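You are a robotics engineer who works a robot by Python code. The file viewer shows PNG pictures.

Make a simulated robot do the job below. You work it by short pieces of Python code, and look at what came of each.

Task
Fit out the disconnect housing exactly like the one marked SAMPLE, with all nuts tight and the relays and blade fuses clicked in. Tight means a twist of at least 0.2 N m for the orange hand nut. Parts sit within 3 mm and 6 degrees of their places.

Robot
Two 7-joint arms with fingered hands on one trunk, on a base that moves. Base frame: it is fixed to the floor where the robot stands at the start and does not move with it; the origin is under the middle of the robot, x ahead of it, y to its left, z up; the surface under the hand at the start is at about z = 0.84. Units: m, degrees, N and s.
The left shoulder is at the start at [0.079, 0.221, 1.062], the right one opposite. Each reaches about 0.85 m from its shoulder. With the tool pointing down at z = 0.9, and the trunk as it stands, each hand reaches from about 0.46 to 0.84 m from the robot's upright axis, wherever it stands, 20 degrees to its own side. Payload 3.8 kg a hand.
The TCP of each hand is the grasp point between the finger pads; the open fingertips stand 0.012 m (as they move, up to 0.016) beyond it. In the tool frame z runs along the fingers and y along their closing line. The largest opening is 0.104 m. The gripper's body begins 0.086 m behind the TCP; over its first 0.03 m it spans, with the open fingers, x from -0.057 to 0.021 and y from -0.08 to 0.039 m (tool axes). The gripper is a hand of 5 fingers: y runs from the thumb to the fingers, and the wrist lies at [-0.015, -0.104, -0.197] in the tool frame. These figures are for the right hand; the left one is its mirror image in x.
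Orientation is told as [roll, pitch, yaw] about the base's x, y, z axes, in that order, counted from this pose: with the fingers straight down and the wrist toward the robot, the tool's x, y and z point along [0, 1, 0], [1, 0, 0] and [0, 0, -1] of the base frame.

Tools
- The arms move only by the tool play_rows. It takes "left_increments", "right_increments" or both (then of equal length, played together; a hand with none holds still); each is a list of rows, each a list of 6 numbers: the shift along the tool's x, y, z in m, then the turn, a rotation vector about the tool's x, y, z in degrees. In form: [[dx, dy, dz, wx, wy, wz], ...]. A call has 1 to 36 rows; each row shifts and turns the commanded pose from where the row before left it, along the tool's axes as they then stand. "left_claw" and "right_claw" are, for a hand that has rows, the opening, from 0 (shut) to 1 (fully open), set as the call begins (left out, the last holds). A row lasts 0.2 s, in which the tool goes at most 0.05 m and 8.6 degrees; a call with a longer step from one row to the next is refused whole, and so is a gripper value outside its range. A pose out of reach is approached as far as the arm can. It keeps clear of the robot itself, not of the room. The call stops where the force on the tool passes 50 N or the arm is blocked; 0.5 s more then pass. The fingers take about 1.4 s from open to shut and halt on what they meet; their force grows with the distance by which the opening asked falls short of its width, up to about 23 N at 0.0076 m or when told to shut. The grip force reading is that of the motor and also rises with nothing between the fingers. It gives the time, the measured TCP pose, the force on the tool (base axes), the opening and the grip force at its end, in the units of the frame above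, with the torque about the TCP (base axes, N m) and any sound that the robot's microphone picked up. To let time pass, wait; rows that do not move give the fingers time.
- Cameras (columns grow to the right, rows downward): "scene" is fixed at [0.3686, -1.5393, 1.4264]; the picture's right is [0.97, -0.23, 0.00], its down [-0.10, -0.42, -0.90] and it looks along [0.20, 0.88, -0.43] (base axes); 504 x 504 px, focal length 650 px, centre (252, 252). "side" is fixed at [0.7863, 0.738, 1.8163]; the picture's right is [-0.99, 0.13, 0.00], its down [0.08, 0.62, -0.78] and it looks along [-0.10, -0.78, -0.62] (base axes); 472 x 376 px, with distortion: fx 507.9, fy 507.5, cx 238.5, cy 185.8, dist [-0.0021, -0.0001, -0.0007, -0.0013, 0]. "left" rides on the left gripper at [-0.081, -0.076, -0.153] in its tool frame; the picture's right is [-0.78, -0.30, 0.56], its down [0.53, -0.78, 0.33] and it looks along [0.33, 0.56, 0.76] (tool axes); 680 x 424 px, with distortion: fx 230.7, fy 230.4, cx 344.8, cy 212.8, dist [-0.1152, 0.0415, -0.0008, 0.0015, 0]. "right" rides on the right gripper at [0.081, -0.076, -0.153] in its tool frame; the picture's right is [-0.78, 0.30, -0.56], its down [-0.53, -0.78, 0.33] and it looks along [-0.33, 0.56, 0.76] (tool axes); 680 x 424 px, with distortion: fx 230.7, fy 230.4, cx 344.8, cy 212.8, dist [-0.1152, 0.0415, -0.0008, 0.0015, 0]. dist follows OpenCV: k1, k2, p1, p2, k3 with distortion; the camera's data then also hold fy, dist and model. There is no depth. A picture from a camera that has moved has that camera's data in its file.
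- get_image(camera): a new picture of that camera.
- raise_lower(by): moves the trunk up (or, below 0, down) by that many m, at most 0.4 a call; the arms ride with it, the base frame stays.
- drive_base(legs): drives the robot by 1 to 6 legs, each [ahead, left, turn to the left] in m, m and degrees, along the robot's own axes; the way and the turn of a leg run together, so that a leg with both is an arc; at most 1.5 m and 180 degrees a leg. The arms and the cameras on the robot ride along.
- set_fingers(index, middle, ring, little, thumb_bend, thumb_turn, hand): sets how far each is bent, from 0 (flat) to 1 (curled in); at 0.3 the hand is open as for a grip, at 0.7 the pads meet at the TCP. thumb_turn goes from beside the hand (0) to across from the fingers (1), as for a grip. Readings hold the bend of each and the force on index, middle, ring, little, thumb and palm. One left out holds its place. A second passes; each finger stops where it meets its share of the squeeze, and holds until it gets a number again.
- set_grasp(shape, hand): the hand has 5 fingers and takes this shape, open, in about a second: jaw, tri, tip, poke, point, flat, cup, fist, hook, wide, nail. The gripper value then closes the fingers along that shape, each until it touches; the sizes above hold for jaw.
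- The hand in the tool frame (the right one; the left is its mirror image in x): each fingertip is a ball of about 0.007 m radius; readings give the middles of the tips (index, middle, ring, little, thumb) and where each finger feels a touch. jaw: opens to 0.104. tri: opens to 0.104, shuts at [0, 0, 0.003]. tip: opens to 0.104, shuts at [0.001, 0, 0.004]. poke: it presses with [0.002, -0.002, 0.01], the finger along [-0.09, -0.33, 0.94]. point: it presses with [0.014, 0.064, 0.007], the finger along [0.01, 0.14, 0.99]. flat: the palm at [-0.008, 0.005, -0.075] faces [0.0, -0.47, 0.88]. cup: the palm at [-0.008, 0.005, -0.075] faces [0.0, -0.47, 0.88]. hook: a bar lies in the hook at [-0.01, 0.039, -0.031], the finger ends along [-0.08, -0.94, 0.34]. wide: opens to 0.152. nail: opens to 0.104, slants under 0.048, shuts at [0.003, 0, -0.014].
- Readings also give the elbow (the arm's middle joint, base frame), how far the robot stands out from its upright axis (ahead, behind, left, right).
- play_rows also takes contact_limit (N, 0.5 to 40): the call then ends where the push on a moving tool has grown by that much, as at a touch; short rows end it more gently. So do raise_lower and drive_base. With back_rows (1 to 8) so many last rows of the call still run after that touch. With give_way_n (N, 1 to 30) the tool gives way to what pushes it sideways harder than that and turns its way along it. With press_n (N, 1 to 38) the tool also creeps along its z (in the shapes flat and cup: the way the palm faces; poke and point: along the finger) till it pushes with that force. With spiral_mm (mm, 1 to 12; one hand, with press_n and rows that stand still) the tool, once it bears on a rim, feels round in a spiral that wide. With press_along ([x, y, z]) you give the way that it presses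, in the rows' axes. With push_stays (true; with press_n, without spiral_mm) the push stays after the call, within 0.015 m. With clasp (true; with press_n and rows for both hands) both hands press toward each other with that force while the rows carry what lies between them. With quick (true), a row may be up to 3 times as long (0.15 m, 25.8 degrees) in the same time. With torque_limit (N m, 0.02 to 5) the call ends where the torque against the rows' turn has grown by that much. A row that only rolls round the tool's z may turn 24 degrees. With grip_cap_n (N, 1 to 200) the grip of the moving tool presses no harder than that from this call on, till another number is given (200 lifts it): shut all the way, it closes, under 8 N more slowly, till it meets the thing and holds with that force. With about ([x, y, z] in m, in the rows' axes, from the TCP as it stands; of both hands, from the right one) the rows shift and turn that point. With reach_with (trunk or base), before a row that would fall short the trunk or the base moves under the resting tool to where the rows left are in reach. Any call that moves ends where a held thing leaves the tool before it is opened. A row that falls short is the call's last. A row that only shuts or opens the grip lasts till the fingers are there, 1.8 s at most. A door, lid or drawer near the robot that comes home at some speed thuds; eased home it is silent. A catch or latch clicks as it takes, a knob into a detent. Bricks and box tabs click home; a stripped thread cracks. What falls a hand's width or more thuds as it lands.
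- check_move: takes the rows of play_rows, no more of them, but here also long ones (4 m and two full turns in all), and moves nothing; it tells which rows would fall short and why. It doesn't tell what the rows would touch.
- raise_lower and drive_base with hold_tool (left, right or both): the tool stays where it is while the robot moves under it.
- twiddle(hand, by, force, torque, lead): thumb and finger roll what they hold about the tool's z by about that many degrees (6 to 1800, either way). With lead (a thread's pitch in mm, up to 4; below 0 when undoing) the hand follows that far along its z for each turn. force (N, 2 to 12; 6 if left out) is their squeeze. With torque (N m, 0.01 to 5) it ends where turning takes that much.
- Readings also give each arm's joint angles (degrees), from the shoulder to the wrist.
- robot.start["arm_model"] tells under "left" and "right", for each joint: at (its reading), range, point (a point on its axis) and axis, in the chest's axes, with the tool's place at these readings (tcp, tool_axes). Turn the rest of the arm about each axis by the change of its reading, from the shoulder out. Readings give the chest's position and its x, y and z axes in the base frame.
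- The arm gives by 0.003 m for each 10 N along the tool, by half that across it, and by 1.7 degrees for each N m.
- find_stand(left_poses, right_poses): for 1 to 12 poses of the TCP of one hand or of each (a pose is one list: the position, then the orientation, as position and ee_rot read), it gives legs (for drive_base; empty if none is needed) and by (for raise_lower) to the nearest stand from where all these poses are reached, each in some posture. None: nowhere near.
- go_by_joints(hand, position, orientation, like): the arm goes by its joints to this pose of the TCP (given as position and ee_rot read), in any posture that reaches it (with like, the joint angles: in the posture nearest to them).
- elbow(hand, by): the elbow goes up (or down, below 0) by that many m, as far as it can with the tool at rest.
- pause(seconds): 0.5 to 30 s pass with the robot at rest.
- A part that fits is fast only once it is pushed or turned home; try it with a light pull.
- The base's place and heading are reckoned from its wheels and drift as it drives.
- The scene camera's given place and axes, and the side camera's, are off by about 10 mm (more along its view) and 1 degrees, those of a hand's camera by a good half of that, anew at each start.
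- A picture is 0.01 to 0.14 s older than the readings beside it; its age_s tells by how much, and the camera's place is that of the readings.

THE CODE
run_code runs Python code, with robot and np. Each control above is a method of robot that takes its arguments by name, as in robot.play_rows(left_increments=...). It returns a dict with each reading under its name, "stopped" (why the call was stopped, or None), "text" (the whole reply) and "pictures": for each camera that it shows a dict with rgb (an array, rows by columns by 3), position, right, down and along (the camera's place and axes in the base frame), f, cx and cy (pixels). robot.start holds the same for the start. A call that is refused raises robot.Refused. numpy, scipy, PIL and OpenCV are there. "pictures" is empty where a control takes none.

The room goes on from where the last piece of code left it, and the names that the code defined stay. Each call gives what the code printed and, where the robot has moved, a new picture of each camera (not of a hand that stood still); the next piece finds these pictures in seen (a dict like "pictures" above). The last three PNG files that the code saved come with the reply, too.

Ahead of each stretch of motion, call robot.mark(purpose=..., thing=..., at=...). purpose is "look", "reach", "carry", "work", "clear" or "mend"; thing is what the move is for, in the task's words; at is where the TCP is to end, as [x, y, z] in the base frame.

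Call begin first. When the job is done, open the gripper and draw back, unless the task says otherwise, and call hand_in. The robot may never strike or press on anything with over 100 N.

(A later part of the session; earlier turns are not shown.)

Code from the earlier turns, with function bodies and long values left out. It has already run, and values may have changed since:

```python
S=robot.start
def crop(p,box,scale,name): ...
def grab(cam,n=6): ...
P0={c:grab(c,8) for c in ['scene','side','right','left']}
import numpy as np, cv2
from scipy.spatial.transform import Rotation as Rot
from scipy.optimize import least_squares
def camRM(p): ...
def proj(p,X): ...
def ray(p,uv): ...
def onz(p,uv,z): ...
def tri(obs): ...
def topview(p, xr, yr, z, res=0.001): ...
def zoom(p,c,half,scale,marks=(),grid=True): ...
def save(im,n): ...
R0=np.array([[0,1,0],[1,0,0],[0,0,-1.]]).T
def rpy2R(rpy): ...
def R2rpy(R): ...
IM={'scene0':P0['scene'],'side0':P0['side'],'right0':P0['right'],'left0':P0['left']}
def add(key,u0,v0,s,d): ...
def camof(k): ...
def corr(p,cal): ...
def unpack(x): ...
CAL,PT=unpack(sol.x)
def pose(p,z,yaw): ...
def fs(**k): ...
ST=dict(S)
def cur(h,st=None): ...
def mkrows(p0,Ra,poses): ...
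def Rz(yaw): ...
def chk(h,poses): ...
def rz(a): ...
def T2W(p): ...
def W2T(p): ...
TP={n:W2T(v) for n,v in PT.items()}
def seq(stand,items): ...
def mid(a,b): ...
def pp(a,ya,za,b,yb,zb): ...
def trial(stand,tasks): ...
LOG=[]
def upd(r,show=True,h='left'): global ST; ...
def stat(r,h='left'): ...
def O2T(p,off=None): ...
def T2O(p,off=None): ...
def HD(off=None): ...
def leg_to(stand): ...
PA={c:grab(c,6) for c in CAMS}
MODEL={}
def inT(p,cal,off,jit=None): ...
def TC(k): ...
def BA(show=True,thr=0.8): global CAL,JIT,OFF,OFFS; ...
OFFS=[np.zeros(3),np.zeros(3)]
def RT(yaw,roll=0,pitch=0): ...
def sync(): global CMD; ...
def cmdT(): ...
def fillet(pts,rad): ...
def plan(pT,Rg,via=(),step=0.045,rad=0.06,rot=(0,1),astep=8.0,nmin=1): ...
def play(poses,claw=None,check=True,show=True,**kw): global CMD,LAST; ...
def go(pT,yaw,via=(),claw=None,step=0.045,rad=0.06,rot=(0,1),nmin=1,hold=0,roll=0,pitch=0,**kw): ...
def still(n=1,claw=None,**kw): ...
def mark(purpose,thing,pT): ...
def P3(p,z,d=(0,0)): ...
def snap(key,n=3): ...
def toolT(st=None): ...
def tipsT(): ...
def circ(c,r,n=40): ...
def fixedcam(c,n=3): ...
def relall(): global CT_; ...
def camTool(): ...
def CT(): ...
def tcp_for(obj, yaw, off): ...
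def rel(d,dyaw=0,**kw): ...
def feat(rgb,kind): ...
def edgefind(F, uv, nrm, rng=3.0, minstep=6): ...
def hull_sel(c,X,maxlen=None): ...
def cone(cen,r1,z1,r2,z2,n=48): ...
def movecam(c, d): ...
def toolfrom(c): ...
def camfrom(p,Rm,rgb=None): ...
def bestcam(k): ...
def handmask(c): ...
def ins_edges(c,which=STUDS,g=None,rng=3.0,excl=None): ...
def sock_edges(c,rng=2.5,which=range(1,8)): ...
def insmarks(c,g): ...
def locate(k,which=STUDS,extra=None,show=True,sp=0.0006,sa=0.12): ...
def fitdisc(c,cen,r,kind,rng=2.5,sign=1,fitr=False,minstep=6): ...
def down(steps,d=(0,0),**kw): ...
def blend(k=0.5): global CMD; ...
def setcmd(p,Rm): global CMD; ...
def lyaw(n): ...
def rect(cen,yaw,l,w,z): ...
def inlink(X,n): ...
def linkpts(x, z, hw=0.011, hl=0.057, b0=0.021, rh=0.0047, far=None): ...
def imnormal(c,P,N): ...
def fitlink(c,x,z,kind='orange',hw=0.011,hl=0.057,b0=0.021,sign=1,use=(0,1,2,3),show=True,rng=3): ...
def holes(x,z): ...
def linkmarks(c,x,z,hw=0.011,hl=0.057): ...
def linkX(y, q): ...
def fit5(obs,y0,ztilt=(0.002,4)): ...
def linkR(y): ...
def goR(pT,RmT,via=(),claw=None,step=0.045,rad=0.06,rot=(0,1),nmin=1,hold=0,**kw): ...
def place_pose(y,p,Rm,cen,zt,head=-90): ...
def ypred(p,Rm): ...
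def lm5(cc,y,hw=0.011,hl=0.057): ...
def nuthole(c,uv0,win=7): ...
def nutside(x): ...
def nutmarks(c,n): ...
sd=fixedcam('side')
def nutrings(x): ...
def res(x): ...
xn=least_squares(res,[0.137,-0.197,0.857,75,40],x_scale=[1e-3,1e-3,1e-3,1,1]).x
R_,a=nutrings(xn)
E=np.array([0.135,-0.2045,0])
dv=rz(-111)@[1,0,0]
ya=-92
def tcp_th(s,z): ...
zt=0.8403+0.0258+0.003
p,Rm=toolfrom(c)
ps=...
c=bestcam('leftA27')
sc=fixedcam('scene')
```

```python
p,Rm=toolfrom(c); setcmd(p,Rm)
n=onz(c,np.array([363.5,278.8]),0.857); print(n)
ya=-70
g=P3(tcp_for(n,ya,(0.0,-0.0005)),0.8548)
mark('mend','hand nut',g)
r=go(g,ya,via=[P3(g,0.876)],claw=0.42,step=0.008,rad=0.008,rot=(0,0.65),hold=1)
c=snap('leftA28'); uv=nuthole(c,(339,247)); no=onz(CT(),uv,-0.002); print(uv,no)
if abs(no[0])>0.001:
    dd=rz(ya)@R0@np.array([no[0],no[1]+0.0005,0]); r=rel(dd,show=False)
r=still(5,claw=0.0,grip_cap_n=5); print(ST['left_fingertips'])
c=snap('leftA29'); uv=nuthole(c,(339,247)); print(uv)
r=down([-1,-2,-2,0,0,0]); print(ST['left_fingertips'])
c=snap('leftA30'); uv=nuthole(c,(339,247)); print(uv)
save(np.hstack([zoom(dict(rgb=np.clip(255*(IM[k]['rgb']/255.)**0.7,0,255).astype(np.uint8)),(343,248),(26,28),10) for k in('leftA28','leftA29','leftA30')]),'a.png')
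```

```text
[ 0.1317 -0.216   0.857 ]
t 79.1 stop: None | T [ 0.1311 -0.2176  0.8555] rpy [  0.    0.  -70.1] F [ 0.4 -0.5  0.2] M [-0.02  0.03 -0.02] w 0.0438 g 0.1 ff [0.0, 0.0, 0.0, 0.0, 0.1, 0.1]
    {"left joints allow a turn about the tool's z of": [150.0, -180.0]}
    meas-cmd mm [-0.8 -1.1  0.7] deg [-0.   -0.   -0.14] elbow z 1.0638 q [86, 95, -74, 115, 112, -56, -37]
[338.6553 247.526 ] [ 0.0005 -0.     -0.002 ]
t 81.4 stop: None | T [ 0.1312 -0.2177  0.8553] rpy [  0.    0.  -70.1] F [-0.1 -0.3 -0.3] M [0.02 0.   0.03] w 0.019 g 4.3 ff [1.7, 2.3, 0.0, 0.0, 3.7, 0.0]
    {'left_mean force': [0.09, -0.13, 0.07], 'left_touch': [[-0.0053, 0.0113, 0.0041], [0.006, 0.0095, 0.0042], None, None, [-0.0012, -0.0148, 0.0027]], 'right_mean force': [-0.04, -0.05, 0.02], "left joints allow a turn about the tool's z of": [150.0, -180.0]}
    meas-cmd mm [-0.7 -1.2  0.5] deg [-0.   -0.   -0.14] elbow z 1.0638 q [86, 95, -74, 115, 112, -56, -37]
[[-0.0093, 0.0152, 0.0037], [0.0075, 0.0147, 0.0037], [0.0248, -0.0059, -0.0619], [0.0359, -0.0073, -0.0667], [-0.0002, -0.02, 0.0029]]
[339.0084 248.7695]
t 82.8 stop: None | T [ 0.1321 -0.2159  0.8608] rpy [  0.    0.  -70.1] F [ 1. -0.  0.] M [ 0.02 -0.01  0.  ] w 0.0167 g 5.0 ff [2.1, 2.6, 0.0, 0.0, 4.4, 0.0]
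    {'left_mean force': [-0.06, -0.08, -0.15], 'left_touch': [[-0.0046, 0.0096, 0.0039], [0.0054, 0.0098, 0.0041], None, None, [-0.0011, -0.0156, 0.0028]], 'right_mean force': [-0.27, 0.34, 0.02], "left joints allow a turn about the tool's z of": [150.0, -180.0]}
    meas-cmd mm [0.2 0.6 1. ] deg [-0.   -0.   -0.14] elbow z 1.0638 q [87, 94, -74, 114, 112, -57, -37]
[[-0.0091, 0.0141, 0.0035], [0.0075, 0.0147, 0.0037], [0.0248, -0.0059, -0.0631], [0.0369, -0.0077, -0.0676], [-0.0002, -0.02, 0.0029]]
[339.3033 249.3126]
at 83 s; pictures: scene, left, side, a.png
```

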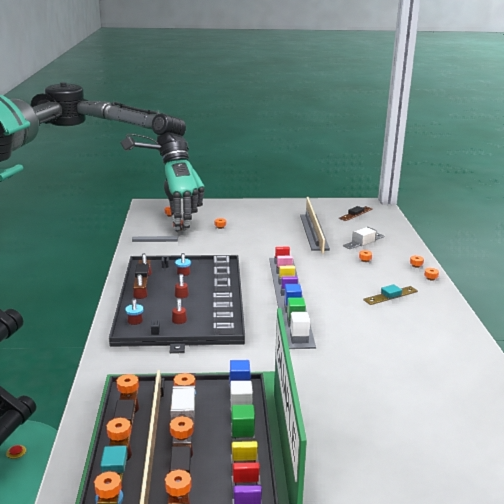

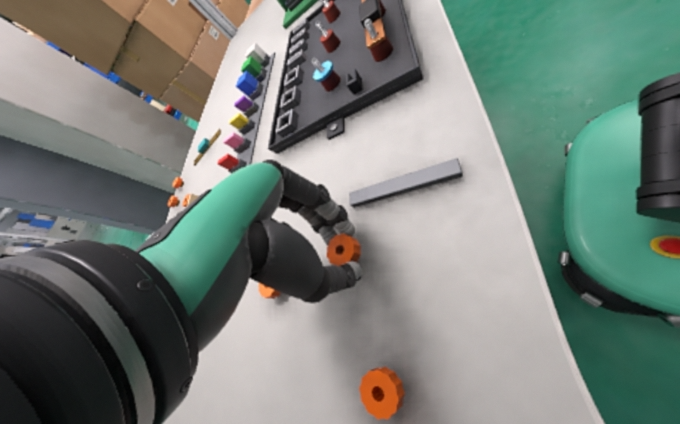

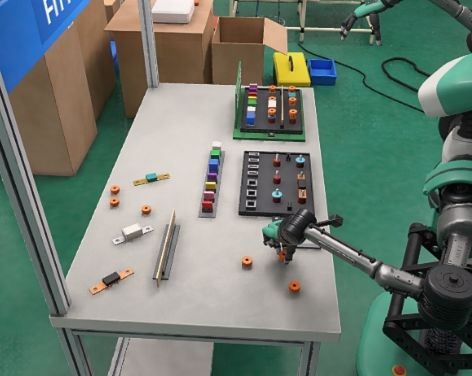

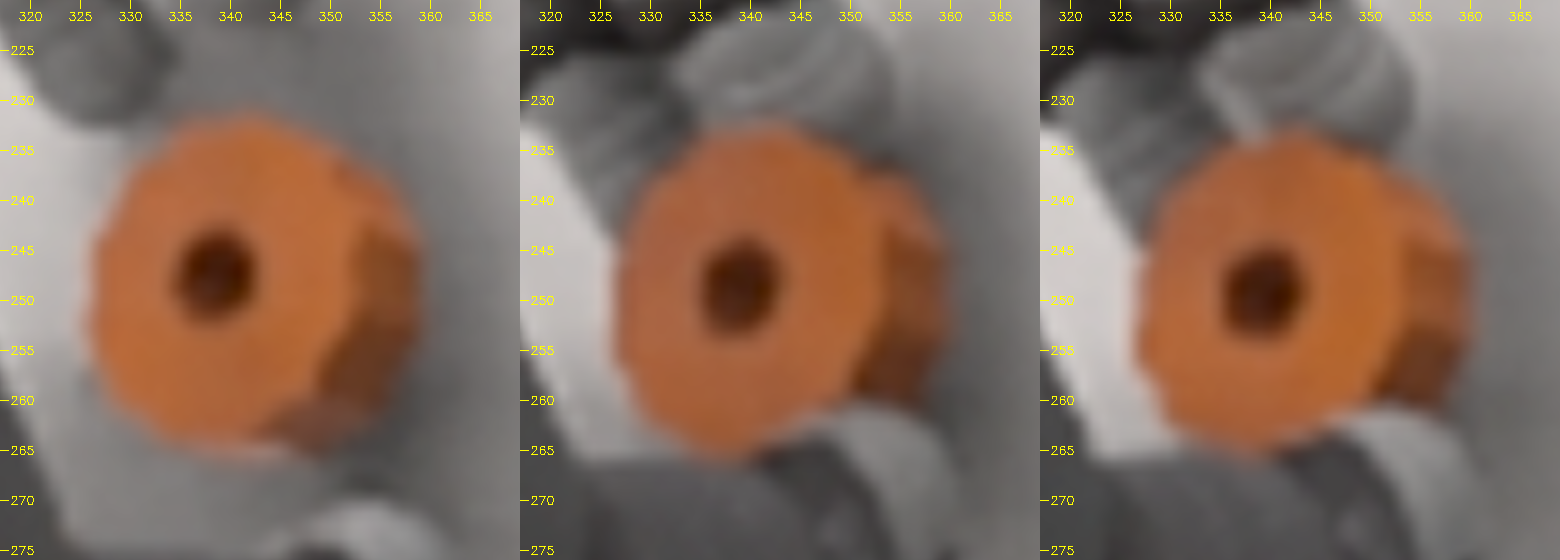

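```python
def nutstate(k):
    c=snap(k,2); uv=nuthole(c,(339.3,249.3)); print('   hole',uv.round(2),'w',ST['left_width'],'ff',ST['left_finger forces'],'touch',LAST.get('left_touch')); return uv
r=down([-1,-1.5,-1.5,-1,-1,-1,-1,-0.5],show=False); u1=nutstate('leftA31')
if np.linalg.norm(u1-[339.3,249.3])<0.4:
    r=rel([0.0,-0.015,0.008],step=0.006,show=False); u2=nutstate('leftA32')
stat(r)
```

```text
hole [339.33 249.26] w 0.0167 ff [2.2, 2.6, 0.0, 0.0, 4.4, 0.1] touch [[-0.0048, 0.0091, 0.004], [0.0066, 0.0105, 0.0043], None, None, [-0.0009, -0.0156, 0.0035]]
   hole [339.04 248.43] w 0.0179 ff [1.9, 2.5, 0.0, 0.0, 4.7, 0.1] touch [[-0.0064, 0.01, 0.0034], [0.0059, 0.0098, 0.0045], None, None, [-0.0008, -0.0143, 0.0028]]
t 85.8 stop: None | T [ 0.131  -0.2316  0.8759] rpy [  0.    0.  -70.2] F [ 0.2  0.6 -0.1] M [0.04 0.02 0.  ] w 0.0179 g 4.5 ff [1.9, 2.5, 0.0, 0.0, 4.7, 0.1]
    {'left_touch': [[-0.0064, 0.01, 0.0034], [0.0059, 0.0098, 0.0045], None, None, [-0.0008, -0.0143, 0.0028]], "left joints allow a turn about the tool's z of": [160.0, -180.0]}
at 86 s; pictures: scene, left, side
```

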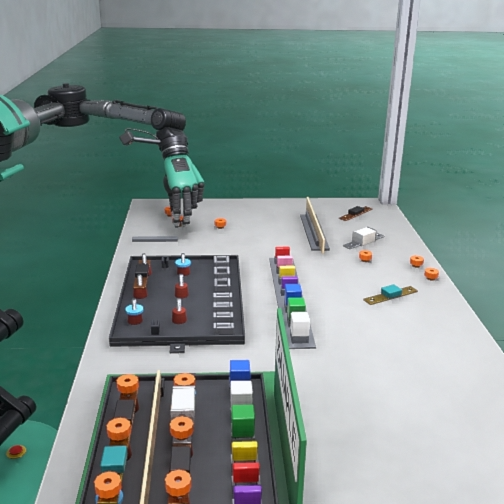

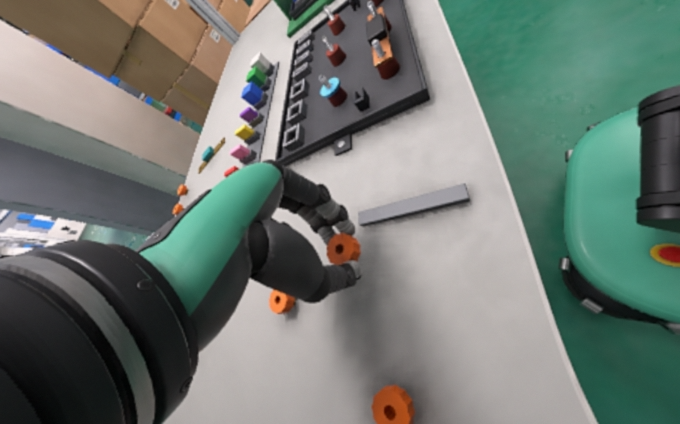

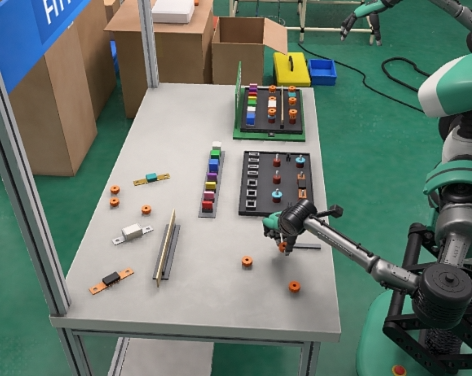

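```python
no=onz(CT(),u2,-0.002); print(no)
yN=-5
g=P3(tcp_for(TP['tNL'],yN,no),0.914)
mark('carry','hand nut',P3(g,0.905))
r=go(g,yN,via=[[0.105,-0.33,0.893],[0.085,-0.405,0.918]],rad=0.04,step=0.014,rot=(0.0,0.95),hold=1)
c=snap('leftA33'); c,p,Rm=locate('leftA33',which=['NR','FM','FR','FL'])
uv=nuthole(c,(339,248)); n=onz(c,uv,p[2]+0.002); print(uv,n)
sc=fixedcam('scene')
save(np.hstack([zoom(c,(352,250),(36,28),12,nutmarks(c,n)+[uv,proj(c,circ(P3(TP['tNL'],0.8723),0.0047))]),zoom(sc,(143,248),(18,21),16,nutmarks(sc,n)+[proj(sc,n)]),zoom(sc,(143,248),(14,21),16)]),'a.png')
```

```text
[ 0.0004 -0.0009 -0.002 ]
t 90.0 stop: None | T [ 0.076  -0.4477  0.9157] rpy [ 0.1  0.3 -5.3] F [-0.4 -0.7  0. ] M [-0.01  0.01 -0.01] w 0.0189 g 4.6 ff [2.0, 3.6, 0.0, 0.1, 4.6, 0.1]
    {'left_touch': [[-0.0067, 0.0094, 0.0037], [0.0066, 0.0109, 0.0047], None, None, [-0.0002, -0.0141, 0.0026]], "left joints allow a turn about the tool's z of": [240.0, -110.0]}
    meas-cmd mm [0.1 0.8 1.7] deg [ 0.18  0.26 -0.35] elbow z 1.0554 q [102, 45, -78, 126, 58, -102, 89]
locate leftA33 d mm [-0.62 -0.22 -0.  ] deg [-0.02  0.05  0.03] tool [ 0.0746 -0.4484  0.9149] [ 0.12  0.41 -5.35] [('NR', 15), ('FM', 37), ('FR', 37), ('FL', 11)] med 0.26
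[338.8348 247.4694] [ 0.0746 -0.4481  0.9169]
at 90 s; pictures: scene, left, side, a.png
```

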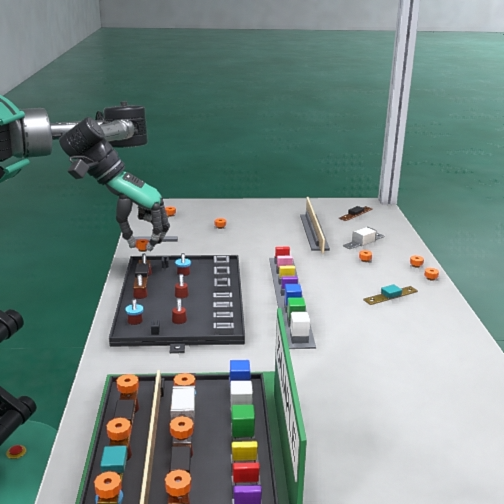

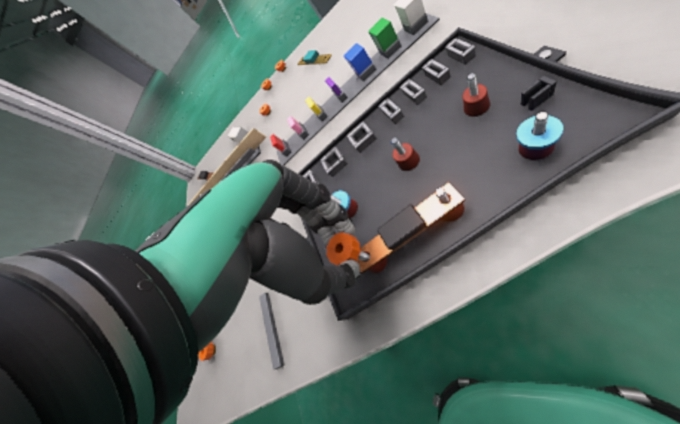

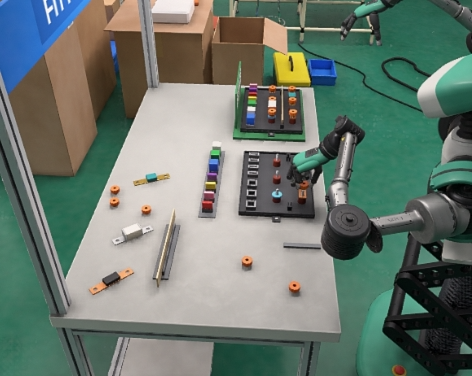

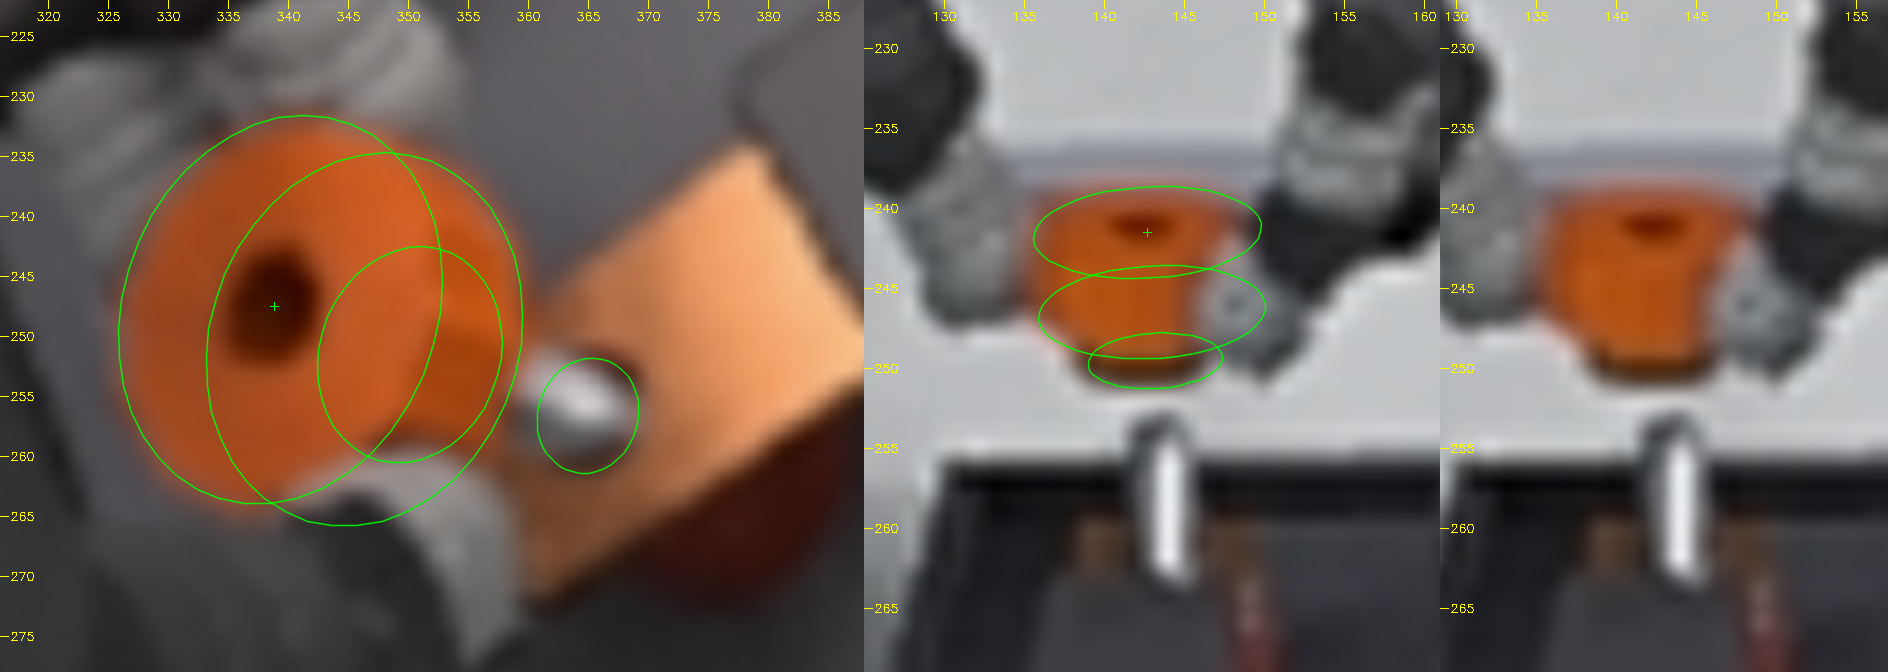

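```python
setcmd(p,Rm)
mark('work','hand nut',P3(p,0.89))
r=down([3,3,1.5,1,1,1,1,1,1,1,1,1],d=(0.0009,0.0),contact_limit=2)
c=snap('leftA34'); c,p,Rm=locate('leftA34',which=['NR','FM','FR','FL'])
uv=nuthole(c,(339,248)); n=onz(c,uv,p[2]+0.002); print(uv,n)
sc=fixedcam('scene')
save(np.hstack([zoom(c,(352,250),(36,28),12,nutmarks(c,n)+[uv,proj(c,circ(P3(TP['tNL'],0.8723),0.0047))]),zoom(sc,(143,252),(18,21),16,nutmarks(sc,n)+[proj(sc,n)]),zoom(sc,(143,252),(14,21),16)]),'a.png')
```

```text
t 93.8 stop: stopped in row 12 (left hand): the force on the tool changed by as much as was asked; the commanded pose now lies on the row's line, as far along as the tool got | T [ 0.0766 -0.4487  0.8978] rpy [ 0.2  0.4 -4.9] F [ 2.6  1.4 -1.1] M [-0.   -0.04 -0.03] w 0.017 g 5.2 ff [2.2, 4.5, 0.0, 0.0, 3.9, 0.1]
    {'left_touch': [[-0.0055, 0.0105, 0.0039], [0.0054, 0.01, 0.0044], None, None, [0.0, -0.0136, 0.0026]], "left joints allow a turn about the tool's z of": [240.0, -110.0], 'stopped in row 12 (left hand)': "the force on the tool changed by as much as was asked; the commanded pose now lies on the row's line, as far along as the tool got"}
    meas-cmd mm [ 1.1 -0.3 -0.6] deg [ 0.07 -0.03  0.4 ] elbow z 1.0484 q [101, 45, -79, 127, 56, -101, 90]
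locate leftA34 d mm [-0.02 -0.31  0.56] deg [-0.07  0.01  0.09] tool [ 0.0756 -0.4487  0.8977] [ 0.14  0.34 -4.82] [('NR', 15), ('FM', 30), ('FR', 35), ('FL', 8)] med 0.35
[339.2463 248.0107] [ 0.0749 -0.4486  0.8997]
at 94 s; pictures: scene, left, side, a.png
```

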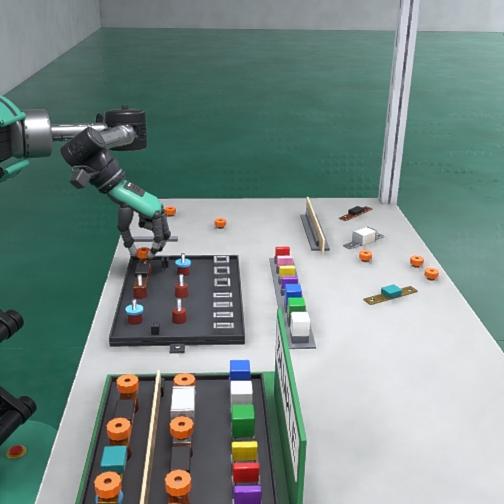

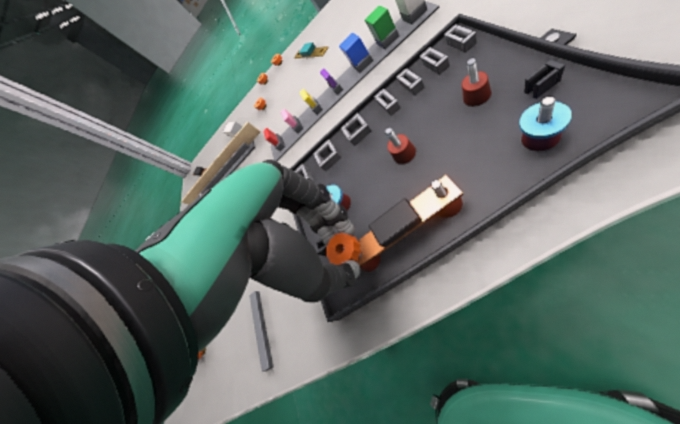

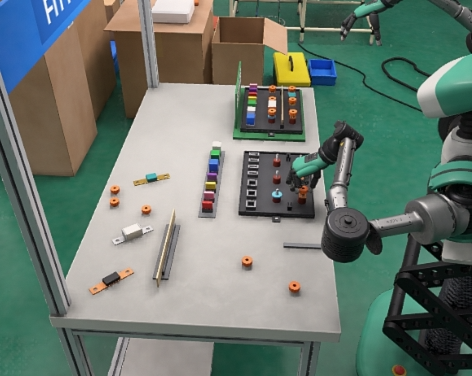

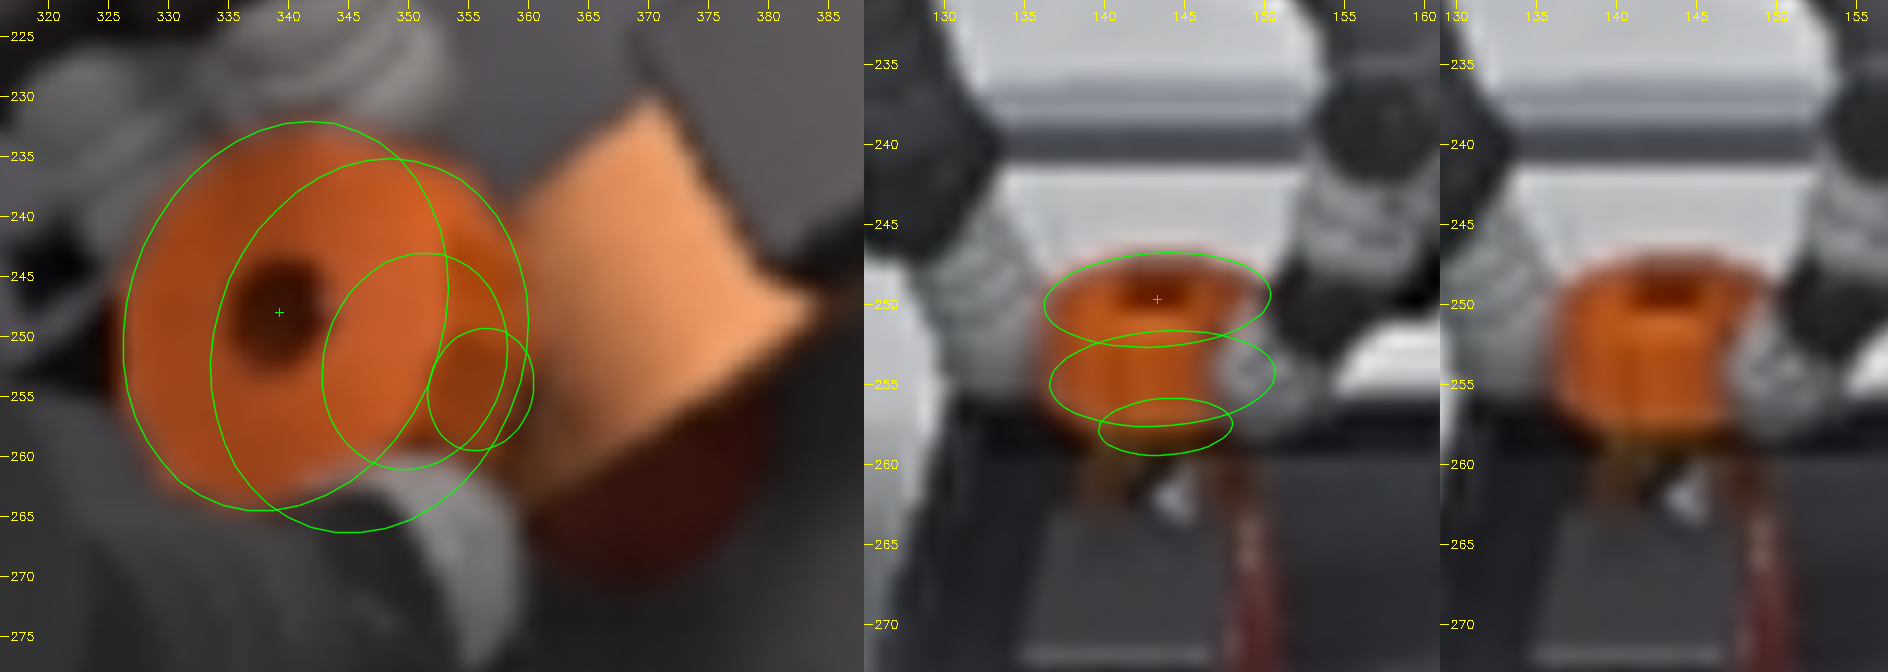

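```python
setcmd(p,Rm)
r=still(2,claw=0.38,show=False)
r=rel([0,0,0.02],step=0.008,show=False)
r=upd(robot.set_grasp(shape='tip',hand='left'))
c=snap('leftA35'); c,p,Rm=locate('leftA35',which=['NR','FM','FR','FL']); setcmd(p,Rm)
def nutz(c,s,z0):
    # height of a nut that sits on stud s, from its hole in camera c
    uv=nuthole(c,proj(c,P3(MODEL['t'+s],z0)))
    f=least_squares(lambda z:proj(c,P3(MODEL['t'+s],z[0]))-uv,[z0],x_scale=1e-3); return f.x[0],f.fun,uv
zn,e,uv=nutz(c,'NL',0.899); print(zn,e)
sc=fixedcam('scene'); n=P3(MODEL['tNL'],zn)
save(np.hstack([zoom(c,(352,250),(36,28),12,nutmarks(c,n)+[uv]),zoom(sc,(143,252),(18,21),16,nutmarks(sc,n)+[proj(sc,n)])]),'a.png')
```

```text
t 97.6 stop: None | T [ 0.0758 -0.4496  0.9178] rpy [ 0.2 -0.3 -4.9] F [-0.3 -0.2 -0.3] M [ 0.01 -0.04  0.02] w 0.0992 g 0.0 ff [0.1, 0.0, 0.1, 0.0, 0.1, 0.0]
locate leftA35 d mm [-0.37 -0.4   0.09] deg [-0.04  0.04  0.03] tool [ 0.0749 -0.45    0.9171] [ 0.18 -0.15 -4.92] [('NR', 15), ('FM', 28), ('FR', 36), ('FL', 11)] med 0.25
0.8991218131024393 [-0.1905  0.5313]
at 98 s; pictures: scene, left, side, a.png
```

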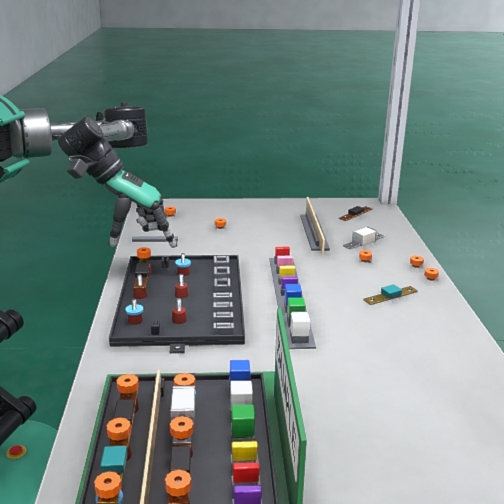

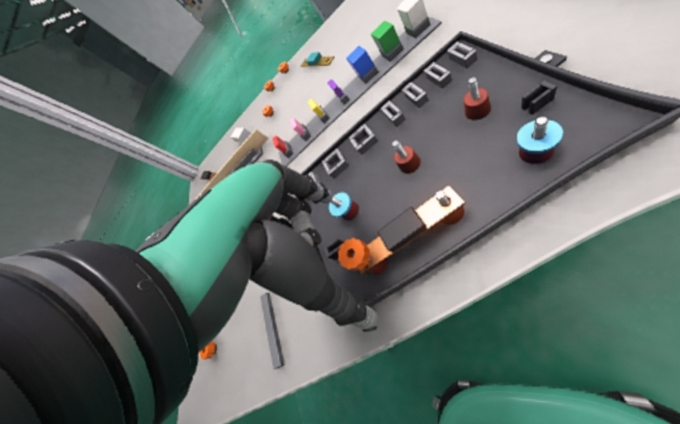

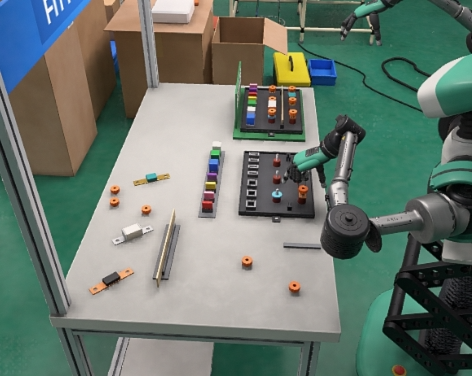

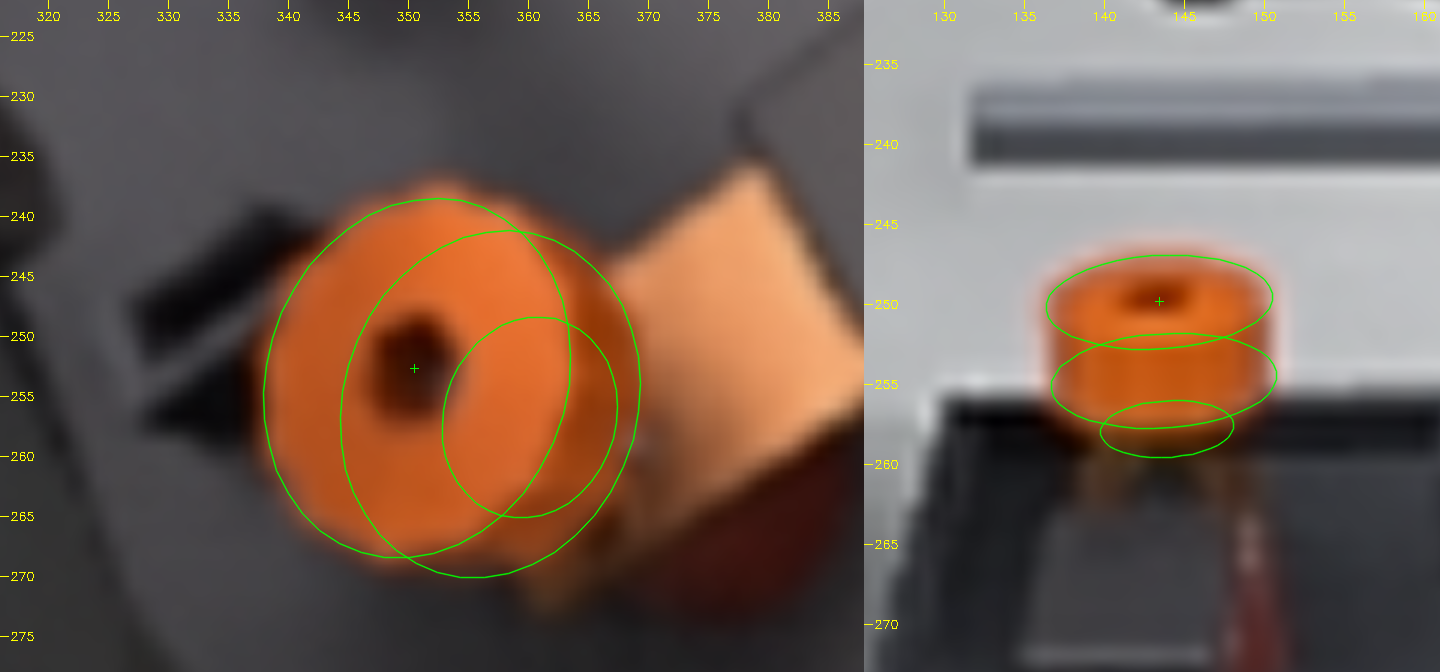

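```python
g=P3(tcp_for(TP['tNL'],-5,(0,-0.0003)),0.8972)
mark('work','hand nut',P3(g,0.887))
r=go(g,-5,via=[P3(g,0.906)],claw=0.35,step=0.004,rad=0.004,hold=1,grip_cap_n=200)
c=snap('leftA36'); c,p,Rm=locate('leftA36',which=['NR','FM','FR']); print(nutz(c,'NL',0.899))
r=upd(robot.twiddle(hand='left',by=720,force=5,torque=0.3,lead=1.25)); print(ST['left_fingertips']); sync()
c=snap('leftA37'); c,p,Rm=locate('leftA37',which=['NR','FM','FR']); zn,e,uv=nutz(c,'NL',0.897); print(zn,e)
sc=fixedcam('scene'); n=P3(MODEL['tNL'],zn)
save(np.hstack([zoom(c,(352,250),(36,28),12,nutmarks(c,n)+[uv]),zoom(sc,(143,252),(18,21),16,nutmarks(sc,n)+[proj(sc,n)])]),'a.png')
```

```text
t 99.7 stop: None | T [ 0.0765 -0.448   0.8973] rpy [-0.3 -0.2 -4.8] F [-0.  -0.4 -1.1] M [ 0.03 -0.   -0.01] w 0.0351 g 0.0 ff [0.0, 0.0, 0.1, 0.0, 0.0, 0.0]
    {"left joints allow a turn about the tool's z of": [240.0, -110.0]}
    meas-cmd mm [1.2 0.  0.1] deg [-0.34 -0.12  0.15] elbow z 1.0442 q [100, 45, -78, 127, 55, -101, 90]
locate leftA36 d mm [ 0.23 -0.34  0.63] deg [-0.04 -0.01  0.02] tool [ 0.0756 -0.4482  0.8971] [-0.36 -0.18 -4.83] [('NR', 13), ('FM', 28), ('FR', 39)] med 0.22
(np.float64(0.8982492481039889), array([-0.2492,  0.6527]), array([340.0238, 247.4611]))
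t 141.8 stop: None | T [ 0.0756 -0.4477  0.8963] rpy [-0.3 -0.2 -4.8] F [-0.7  0.4 -0.7] M [0.04 0.03 0.  ] w 0.0325 g 0.0 ff [0.0, 0.0, 0.0, 0.1, 0.0, 0.0]
    {'left_mean force': [0.2, 0.03, 0.13], 'right_mean force': [0.06, -0.11, -0.01], 'fingers rolled': 717.0, 'strokes': 20}
[[-0.0018, 0.0218, 0.0036], [0.0086, -0.0027, -0.0503], [0.025, -0.0069, -0.0564], [0.0366, -0.0073, -0.0631], [0.0017, -0.0241, 0.0029]]
locate leftA37 d mm [ 0.06 -0.41  0.15] deg [-0.03  0.02  0.03] tool [ 0.0757 -0.4484  0.8949] [-0.3  -0.16 -4.86] [('NR', 14), ('FM', 32), ('FR', 39)] med 0.26
0.8952686826456513 [-0.3159  0.8366]
at 142 s; pictures: scene, left, side, a.png
```

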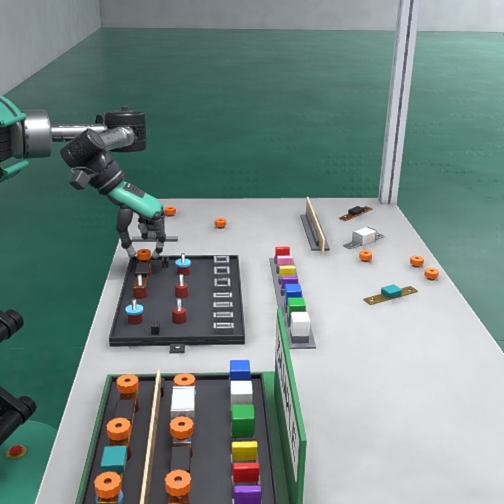

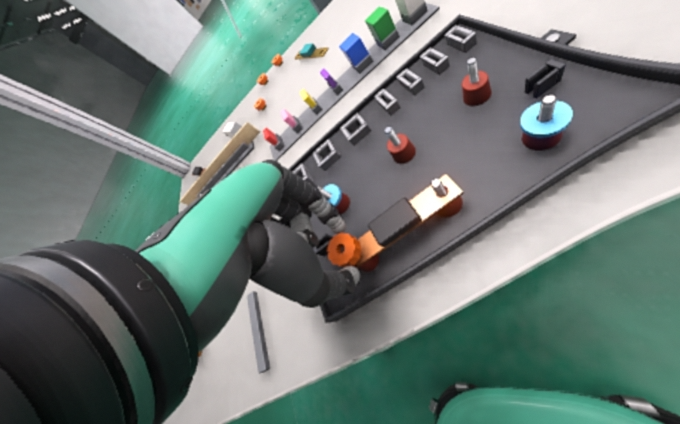

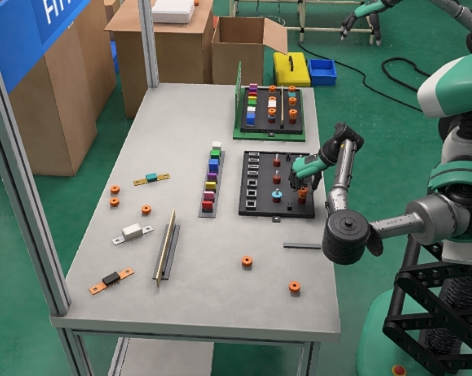

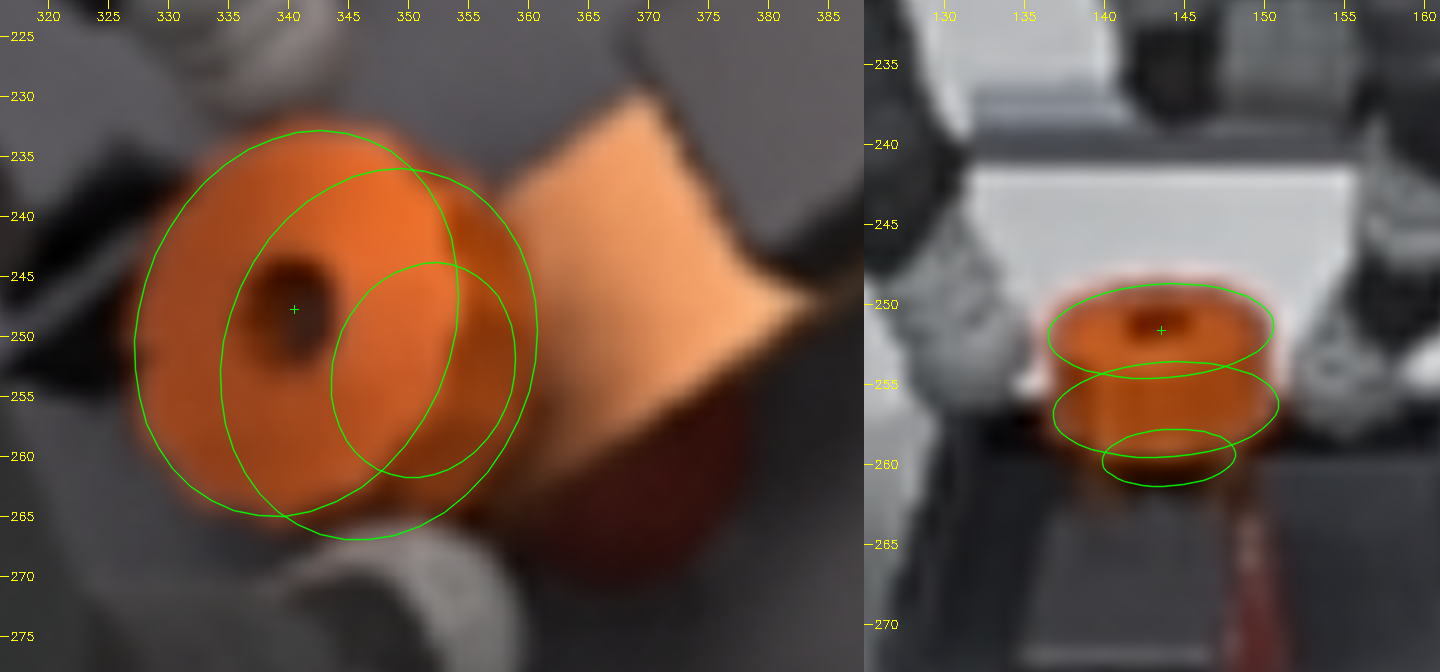

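```python
r=upd(robot.twiddle(hand='left',by=1800,force=5,torque=0.3,lead=1.5)); sync()
c=snap('leftA38'); c,p,Rm=locate('leftA38',which=['NR','FM','FR']); zn,e,uv=nutz(c,'NL',0.892); print(zn,e,uv)
sc=fixedcam('scene'); n=P3(MODEL['tNL'],zn)
save(np.hstack([zoom(c,(352,250),(36,28),10,nutmarks(c,n)+[uv]),zoom(sc,(143,255),(18,20),14,nutmarks(sc,n)+[proj(sc,n)])]),'a.png')
```

```text
t 208.6 stop: the twist at the wrist rose to the torque asked for | T [ 0.0785 -0.4465  0.8965] rpy [ 0.1 -0.1 -5.2] F [-0.4  0.2 -0.3] M [-0.03  0.   -0.02] w 0.043 g 0.0 ff [0.0, 0.1, 0.0, 0.0, 0.0, 0.0]
    {'fingers rolled': 242.0, 'strokes': 7}
locate leftA38 d mm [-0.29 -0.12  0.11] deg [-0.04  0.04  0.05] tool [ 0.0787 -0.447   0.896 ] [ 0.15 -0.07 -5.2 ] [('NR', 15), ('FM', 29), ('FR', 38)] med 0.32
0.8954358824783499 [-0.3083  0.8615] [343.5955 249.9995]
at 209 s; pictures: scene, left, side, a.png
```

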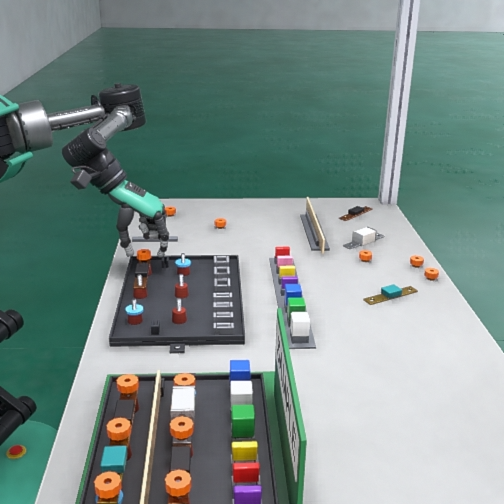

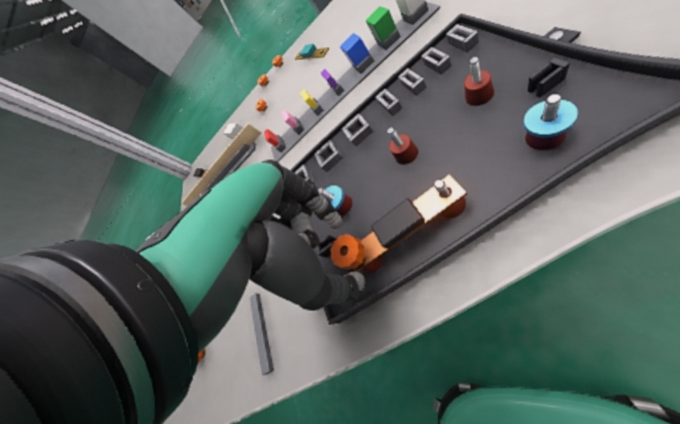

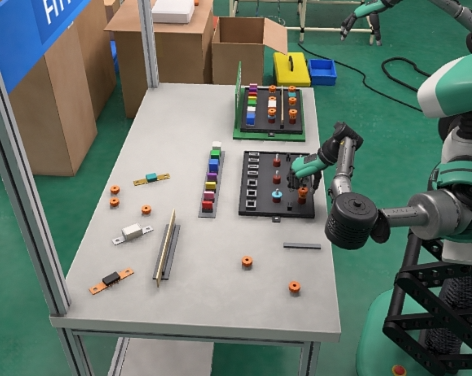

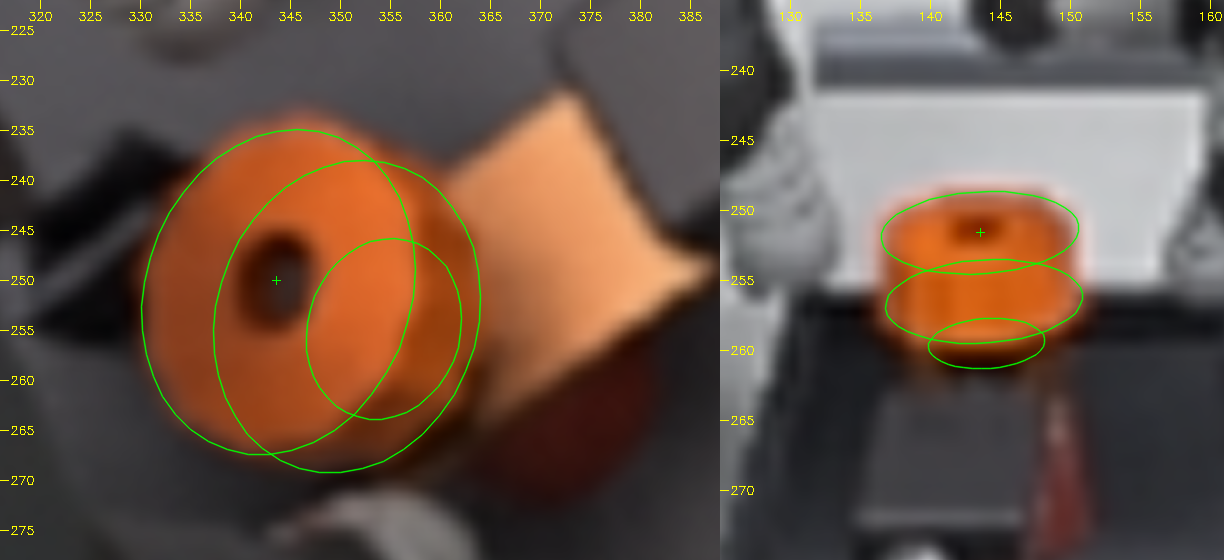

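```python
print(LAST['text'][:0]); print(LOG[-1]['text'][-400:])
cS=inT(P0['scene'],CAL['scene'],OFFS[0]); cD=inT(PA['side'],CAL['side'],OFFS[0]); cL=TC('leftA0'); cR=TC('rightA0')
def U(u0,v0,s,x,y): return np.array([u0+x/s,v0+y/s])
# PIL crop of scene had half-pixel convention
def US(x,y): return np.array([80+x/6.5-0.5,350+y/6.5-0.5])
smp={'nNL':[(cS,US(309,196)),(cD,U(228,76,14,903,489)),(cL,U(440,0,5.5,632,636)),(cR,U(223,113,9,421,655))],
'nFL':[(cS,US(679,188)),(cD,U(228,76,14,608,476)),(cL,U(440,0,5.5,389,570)),(cR,U(223,113,9,470,397))],
'nNM':[(cS,US(251,488)),(cD,U(228,76,14,897,319)),(cL,U(440,0,5.5,876,382)),(cR,U(223,113,9,770,763))],
'nFM':[(cS,US(660,480)),(cD,U(228,76,14,610,306)),(cL,U(440,0,5.5,578,358)),(cR,U(223,113,9,794,513))],
'nNR':[(cS,US(180,850)),(cL,U(440,0,5.5,1241,38)),(cR,U(223,113,9,1066,855))],
'nFR':[(cS,US(637,837)),(cD,U(228,76,14,617,148)),(cL,U(440,0,5.5,811,98)),(cR,U(223,113,9,1072,622))],
'screw':[(cD,U(228,76,14,601,805)),(cL,U(440,0,5.5,252,821)),(cR,U(223,113,9,115,393))],
'blue':[(cS,US(1040,97)),(cD,U(228,76,14,314,548)),(cL,U(440,0,5.5,138,592)),(cR,U(223,113,9,381,125))],
'white':[(cS,US(1050,243)),(cD,U(228,76,14,322,454)),(cL,U(440,0,5.5,224,490)),(cR,U(223,113,9,558,197))],
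'green':[(cS,US(1060,400)),(cL,U(440,0,5.5,311,386)),(cR,U(223,113,9,730,267))],
'yellow':[(cS,US(1071,613)),(cD,U(228,76,14,336,291)),(cL,U(440,0,5.5,400,300)),(cR,U(223,113,9,872,345))],
'red':[(cS,US(1081,752)),(cD,U(228,76,14,340,234)),(cL,U(440,0,5.5,467,224)),(cR,U(223,113,9,975,392))],
'barL':[(cS,US(510,131)),(cD,U(228,76,14,756,610)),(cL,U(440,0,5.5,420,720)),(cR,U(223,113,9,270,490))]}
SM={}
for k,o in smp.items():
    X,e=tri(o); SM[k]=X; print(k,X.round(4),np.abs(e).max().round(1))
print('own screw',TP['scL'],'studs',TP['tNL'],TP['bNL'])
```

```text
ht_elbow: [-0.1805, -0.6788, 1.1997]
trunk travel left (down, up): [-0.146, 0.311]
robot x, y, heading: [-0.0209, -0.2219, -29.9]
stands out: [0.542, 0.378, 0.467, 0.552]
chest position: [0.0148, -0.2395, 1.0668]
chest axes: [[0.8388, -0.4839, -0.2496], [0.4998, 0.8661, 0.0002], [0.2161, -0.1249, 0.9684]]
fingers rolled: 242.0
strokes: 7
stopped: the twist at the wrist rose to the torque asked for
nNL [ 0.0943 -0.8773  0.908 ] 0.3
nFL [ 0.1694 -0.8775  0.9082] 0.2
nNM [ 0.0941 -0.9668  0.9076] 0.4
nFM [ 0.1692 -0.9675  0.9077] 0.6
nNR [ 0.0943 -1.0564  0.9068] 0.9
nFR [ 0.1694 -1.0575  0.9077] 0.4
screw [ 0.1695 -0.8008  0.8589] 0.2
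blue [ 0.2446 -0.843   0.9047] 0.4
white [ 0.2448 -0.893   0.9041] 0.7
green [ 0.2448 -0.9434  0.9047] 0.7
yellow [ 0.2448 -0.993   0.8961] 1.0
red [ 0.2448 -1.028   0.8955] 0.7
barL [ 0.1317 -0.8381  0.8954] 0.6
own screw [ 0.1502 -0.3712  0.8461] studs [ 0.075  -0.448   0.8911] [ 0.075  -0.448   0.8693]
at 209 s; pictures: none, as the robot has not moved
```

```python
setcmd(p,Rm)
mark('work','hand nut',P3(TP['tNL'],0.894))
g=P3(tcp_for(TP['tNL'],-5,(0,0.0)),0.8938)
r=go(g,-5,claw=0.0,hold=6,grip_cap_n=200); print(ST['left_fingertips'])
c=snap('leftA39')
def twist(angles,**kw):
    ps=[];a=0
    for d in angles:
        a+=d; ps.append((CMD[0],CMD[1]@Rot.from_euler('z',a,degrees=True).as_matrix()))
    return play(ps,**kw)
r=twist([1.5]*14,torque_limit=0.27); print(ST['left_fingertips'])
c=snap('leftA40')
ims=[]
for k in('leftA39','leftA40'):
    cc=locate(k,which=['NR','FM','FR'])[0]; cc=dict(cc); cc['rgb']=np.clip(255*(cc['rgb']/255.)**0.7,0,255).astype(np.uint8)
    ims.append(topview(cc,(0.05,0.10),(-0.473,-0.423),0.8958,0.0001))
save(np.hstack(ims),'a.png')
```

```text
t 210.6 stop: None | T [ 0.075  -0.4476  0.8938] rpy [-0.3 -0.1 -5.1] F [ 1.3 -0.1  0.1] M [ 0.   -0.01  0.02] w 0.018 g 23.3 ff [23.3, 0.0, 0.0, 0.0, 21.8, 0.0]
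    {'left_mean force': [0.85, -0.25, -0.01], 'left_touch': [[-0.0004, 0.013, 0.0042], None, None, None, [-0.0002, -0.0125, 0.0033]], 'right_mean force': [0.0, 0.1, -0.15], "left joints allow a turn about the tool's z of": [250.0, -90.0]}
    meas-cmd mm [ 0.   0.4 -0. ] deg [-0.32 -0.02 -0.15] elbow z 1.0959 q [115, 46, -94, 128, 61, -92, 96]
[[-0.0012, 0.0159, 0.0036], [0.0086, -0.0038, -0.0552], [0.0244, -0.0071, -0.0617], [0.036, -0.0077, -0.0677], [0.0, -0.0168, 0.0033]]
t 214.6 stop: stopped in row 12 (left hand): the torque grew by the amount asked; the commanded pose is now the measured one | T [ 0.0753 -0.4466  0.8948] rpy [  0.1  -0.6 -20.9] F [-0.5  1.1  0.9] M [-0.01 -0.03  0.28] w 0.0186 g 22.7 ff [23.8, 0.1, 0.1, 0.0, 24.0, 0.0]
    {'left_touch': [[-0.001, 0.0127, 0.0038], None, None, None, [-0.0034, -0.0134, 0.0018]], "left joints allow a turn about the tool's z of": [230.0, -130.0], 'stopped in row 12 (left hand)': 'the torque grew by the amount asked; the commanded pose is now the measured one'}
    meas-cmd mm [0.4 1.4 1. ] deg [-0.25 -0.56  5.06] elbow z 1.0906 q [114, 52, -94, 130, 60, -81, 79]
[[-0.0005, 0.017, 0.0037], [0.009, -0.0033, -0.0586], [0.0257, -0.0045, -0.0647], [0.0373, -0.0055, -0.0701], [-0.0041, -0.0177, 0.0016]]
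locate leftA39 d mm [-0.12 -0.85  0.03] deg [-0.04  0.03  0.01] tool [ 0.0748 -0.448   0.8936] [-0.33 -0.04 -5.1 ] [('NR', 15), ('FM', 29), ('FR', 37)] med 0.27
locate leftA40 d mm [-0.13  0.01 -0.34] deg [0.01 0.06 0.04] tool [ 0.075  -0.4465  0.8934] [  0.13  -0.45 -20.92] [('NR', 15), ('FM', 37), ('FR', 39)] med 0.24
at 215 s; pictures: scene, left, side, a.png
```

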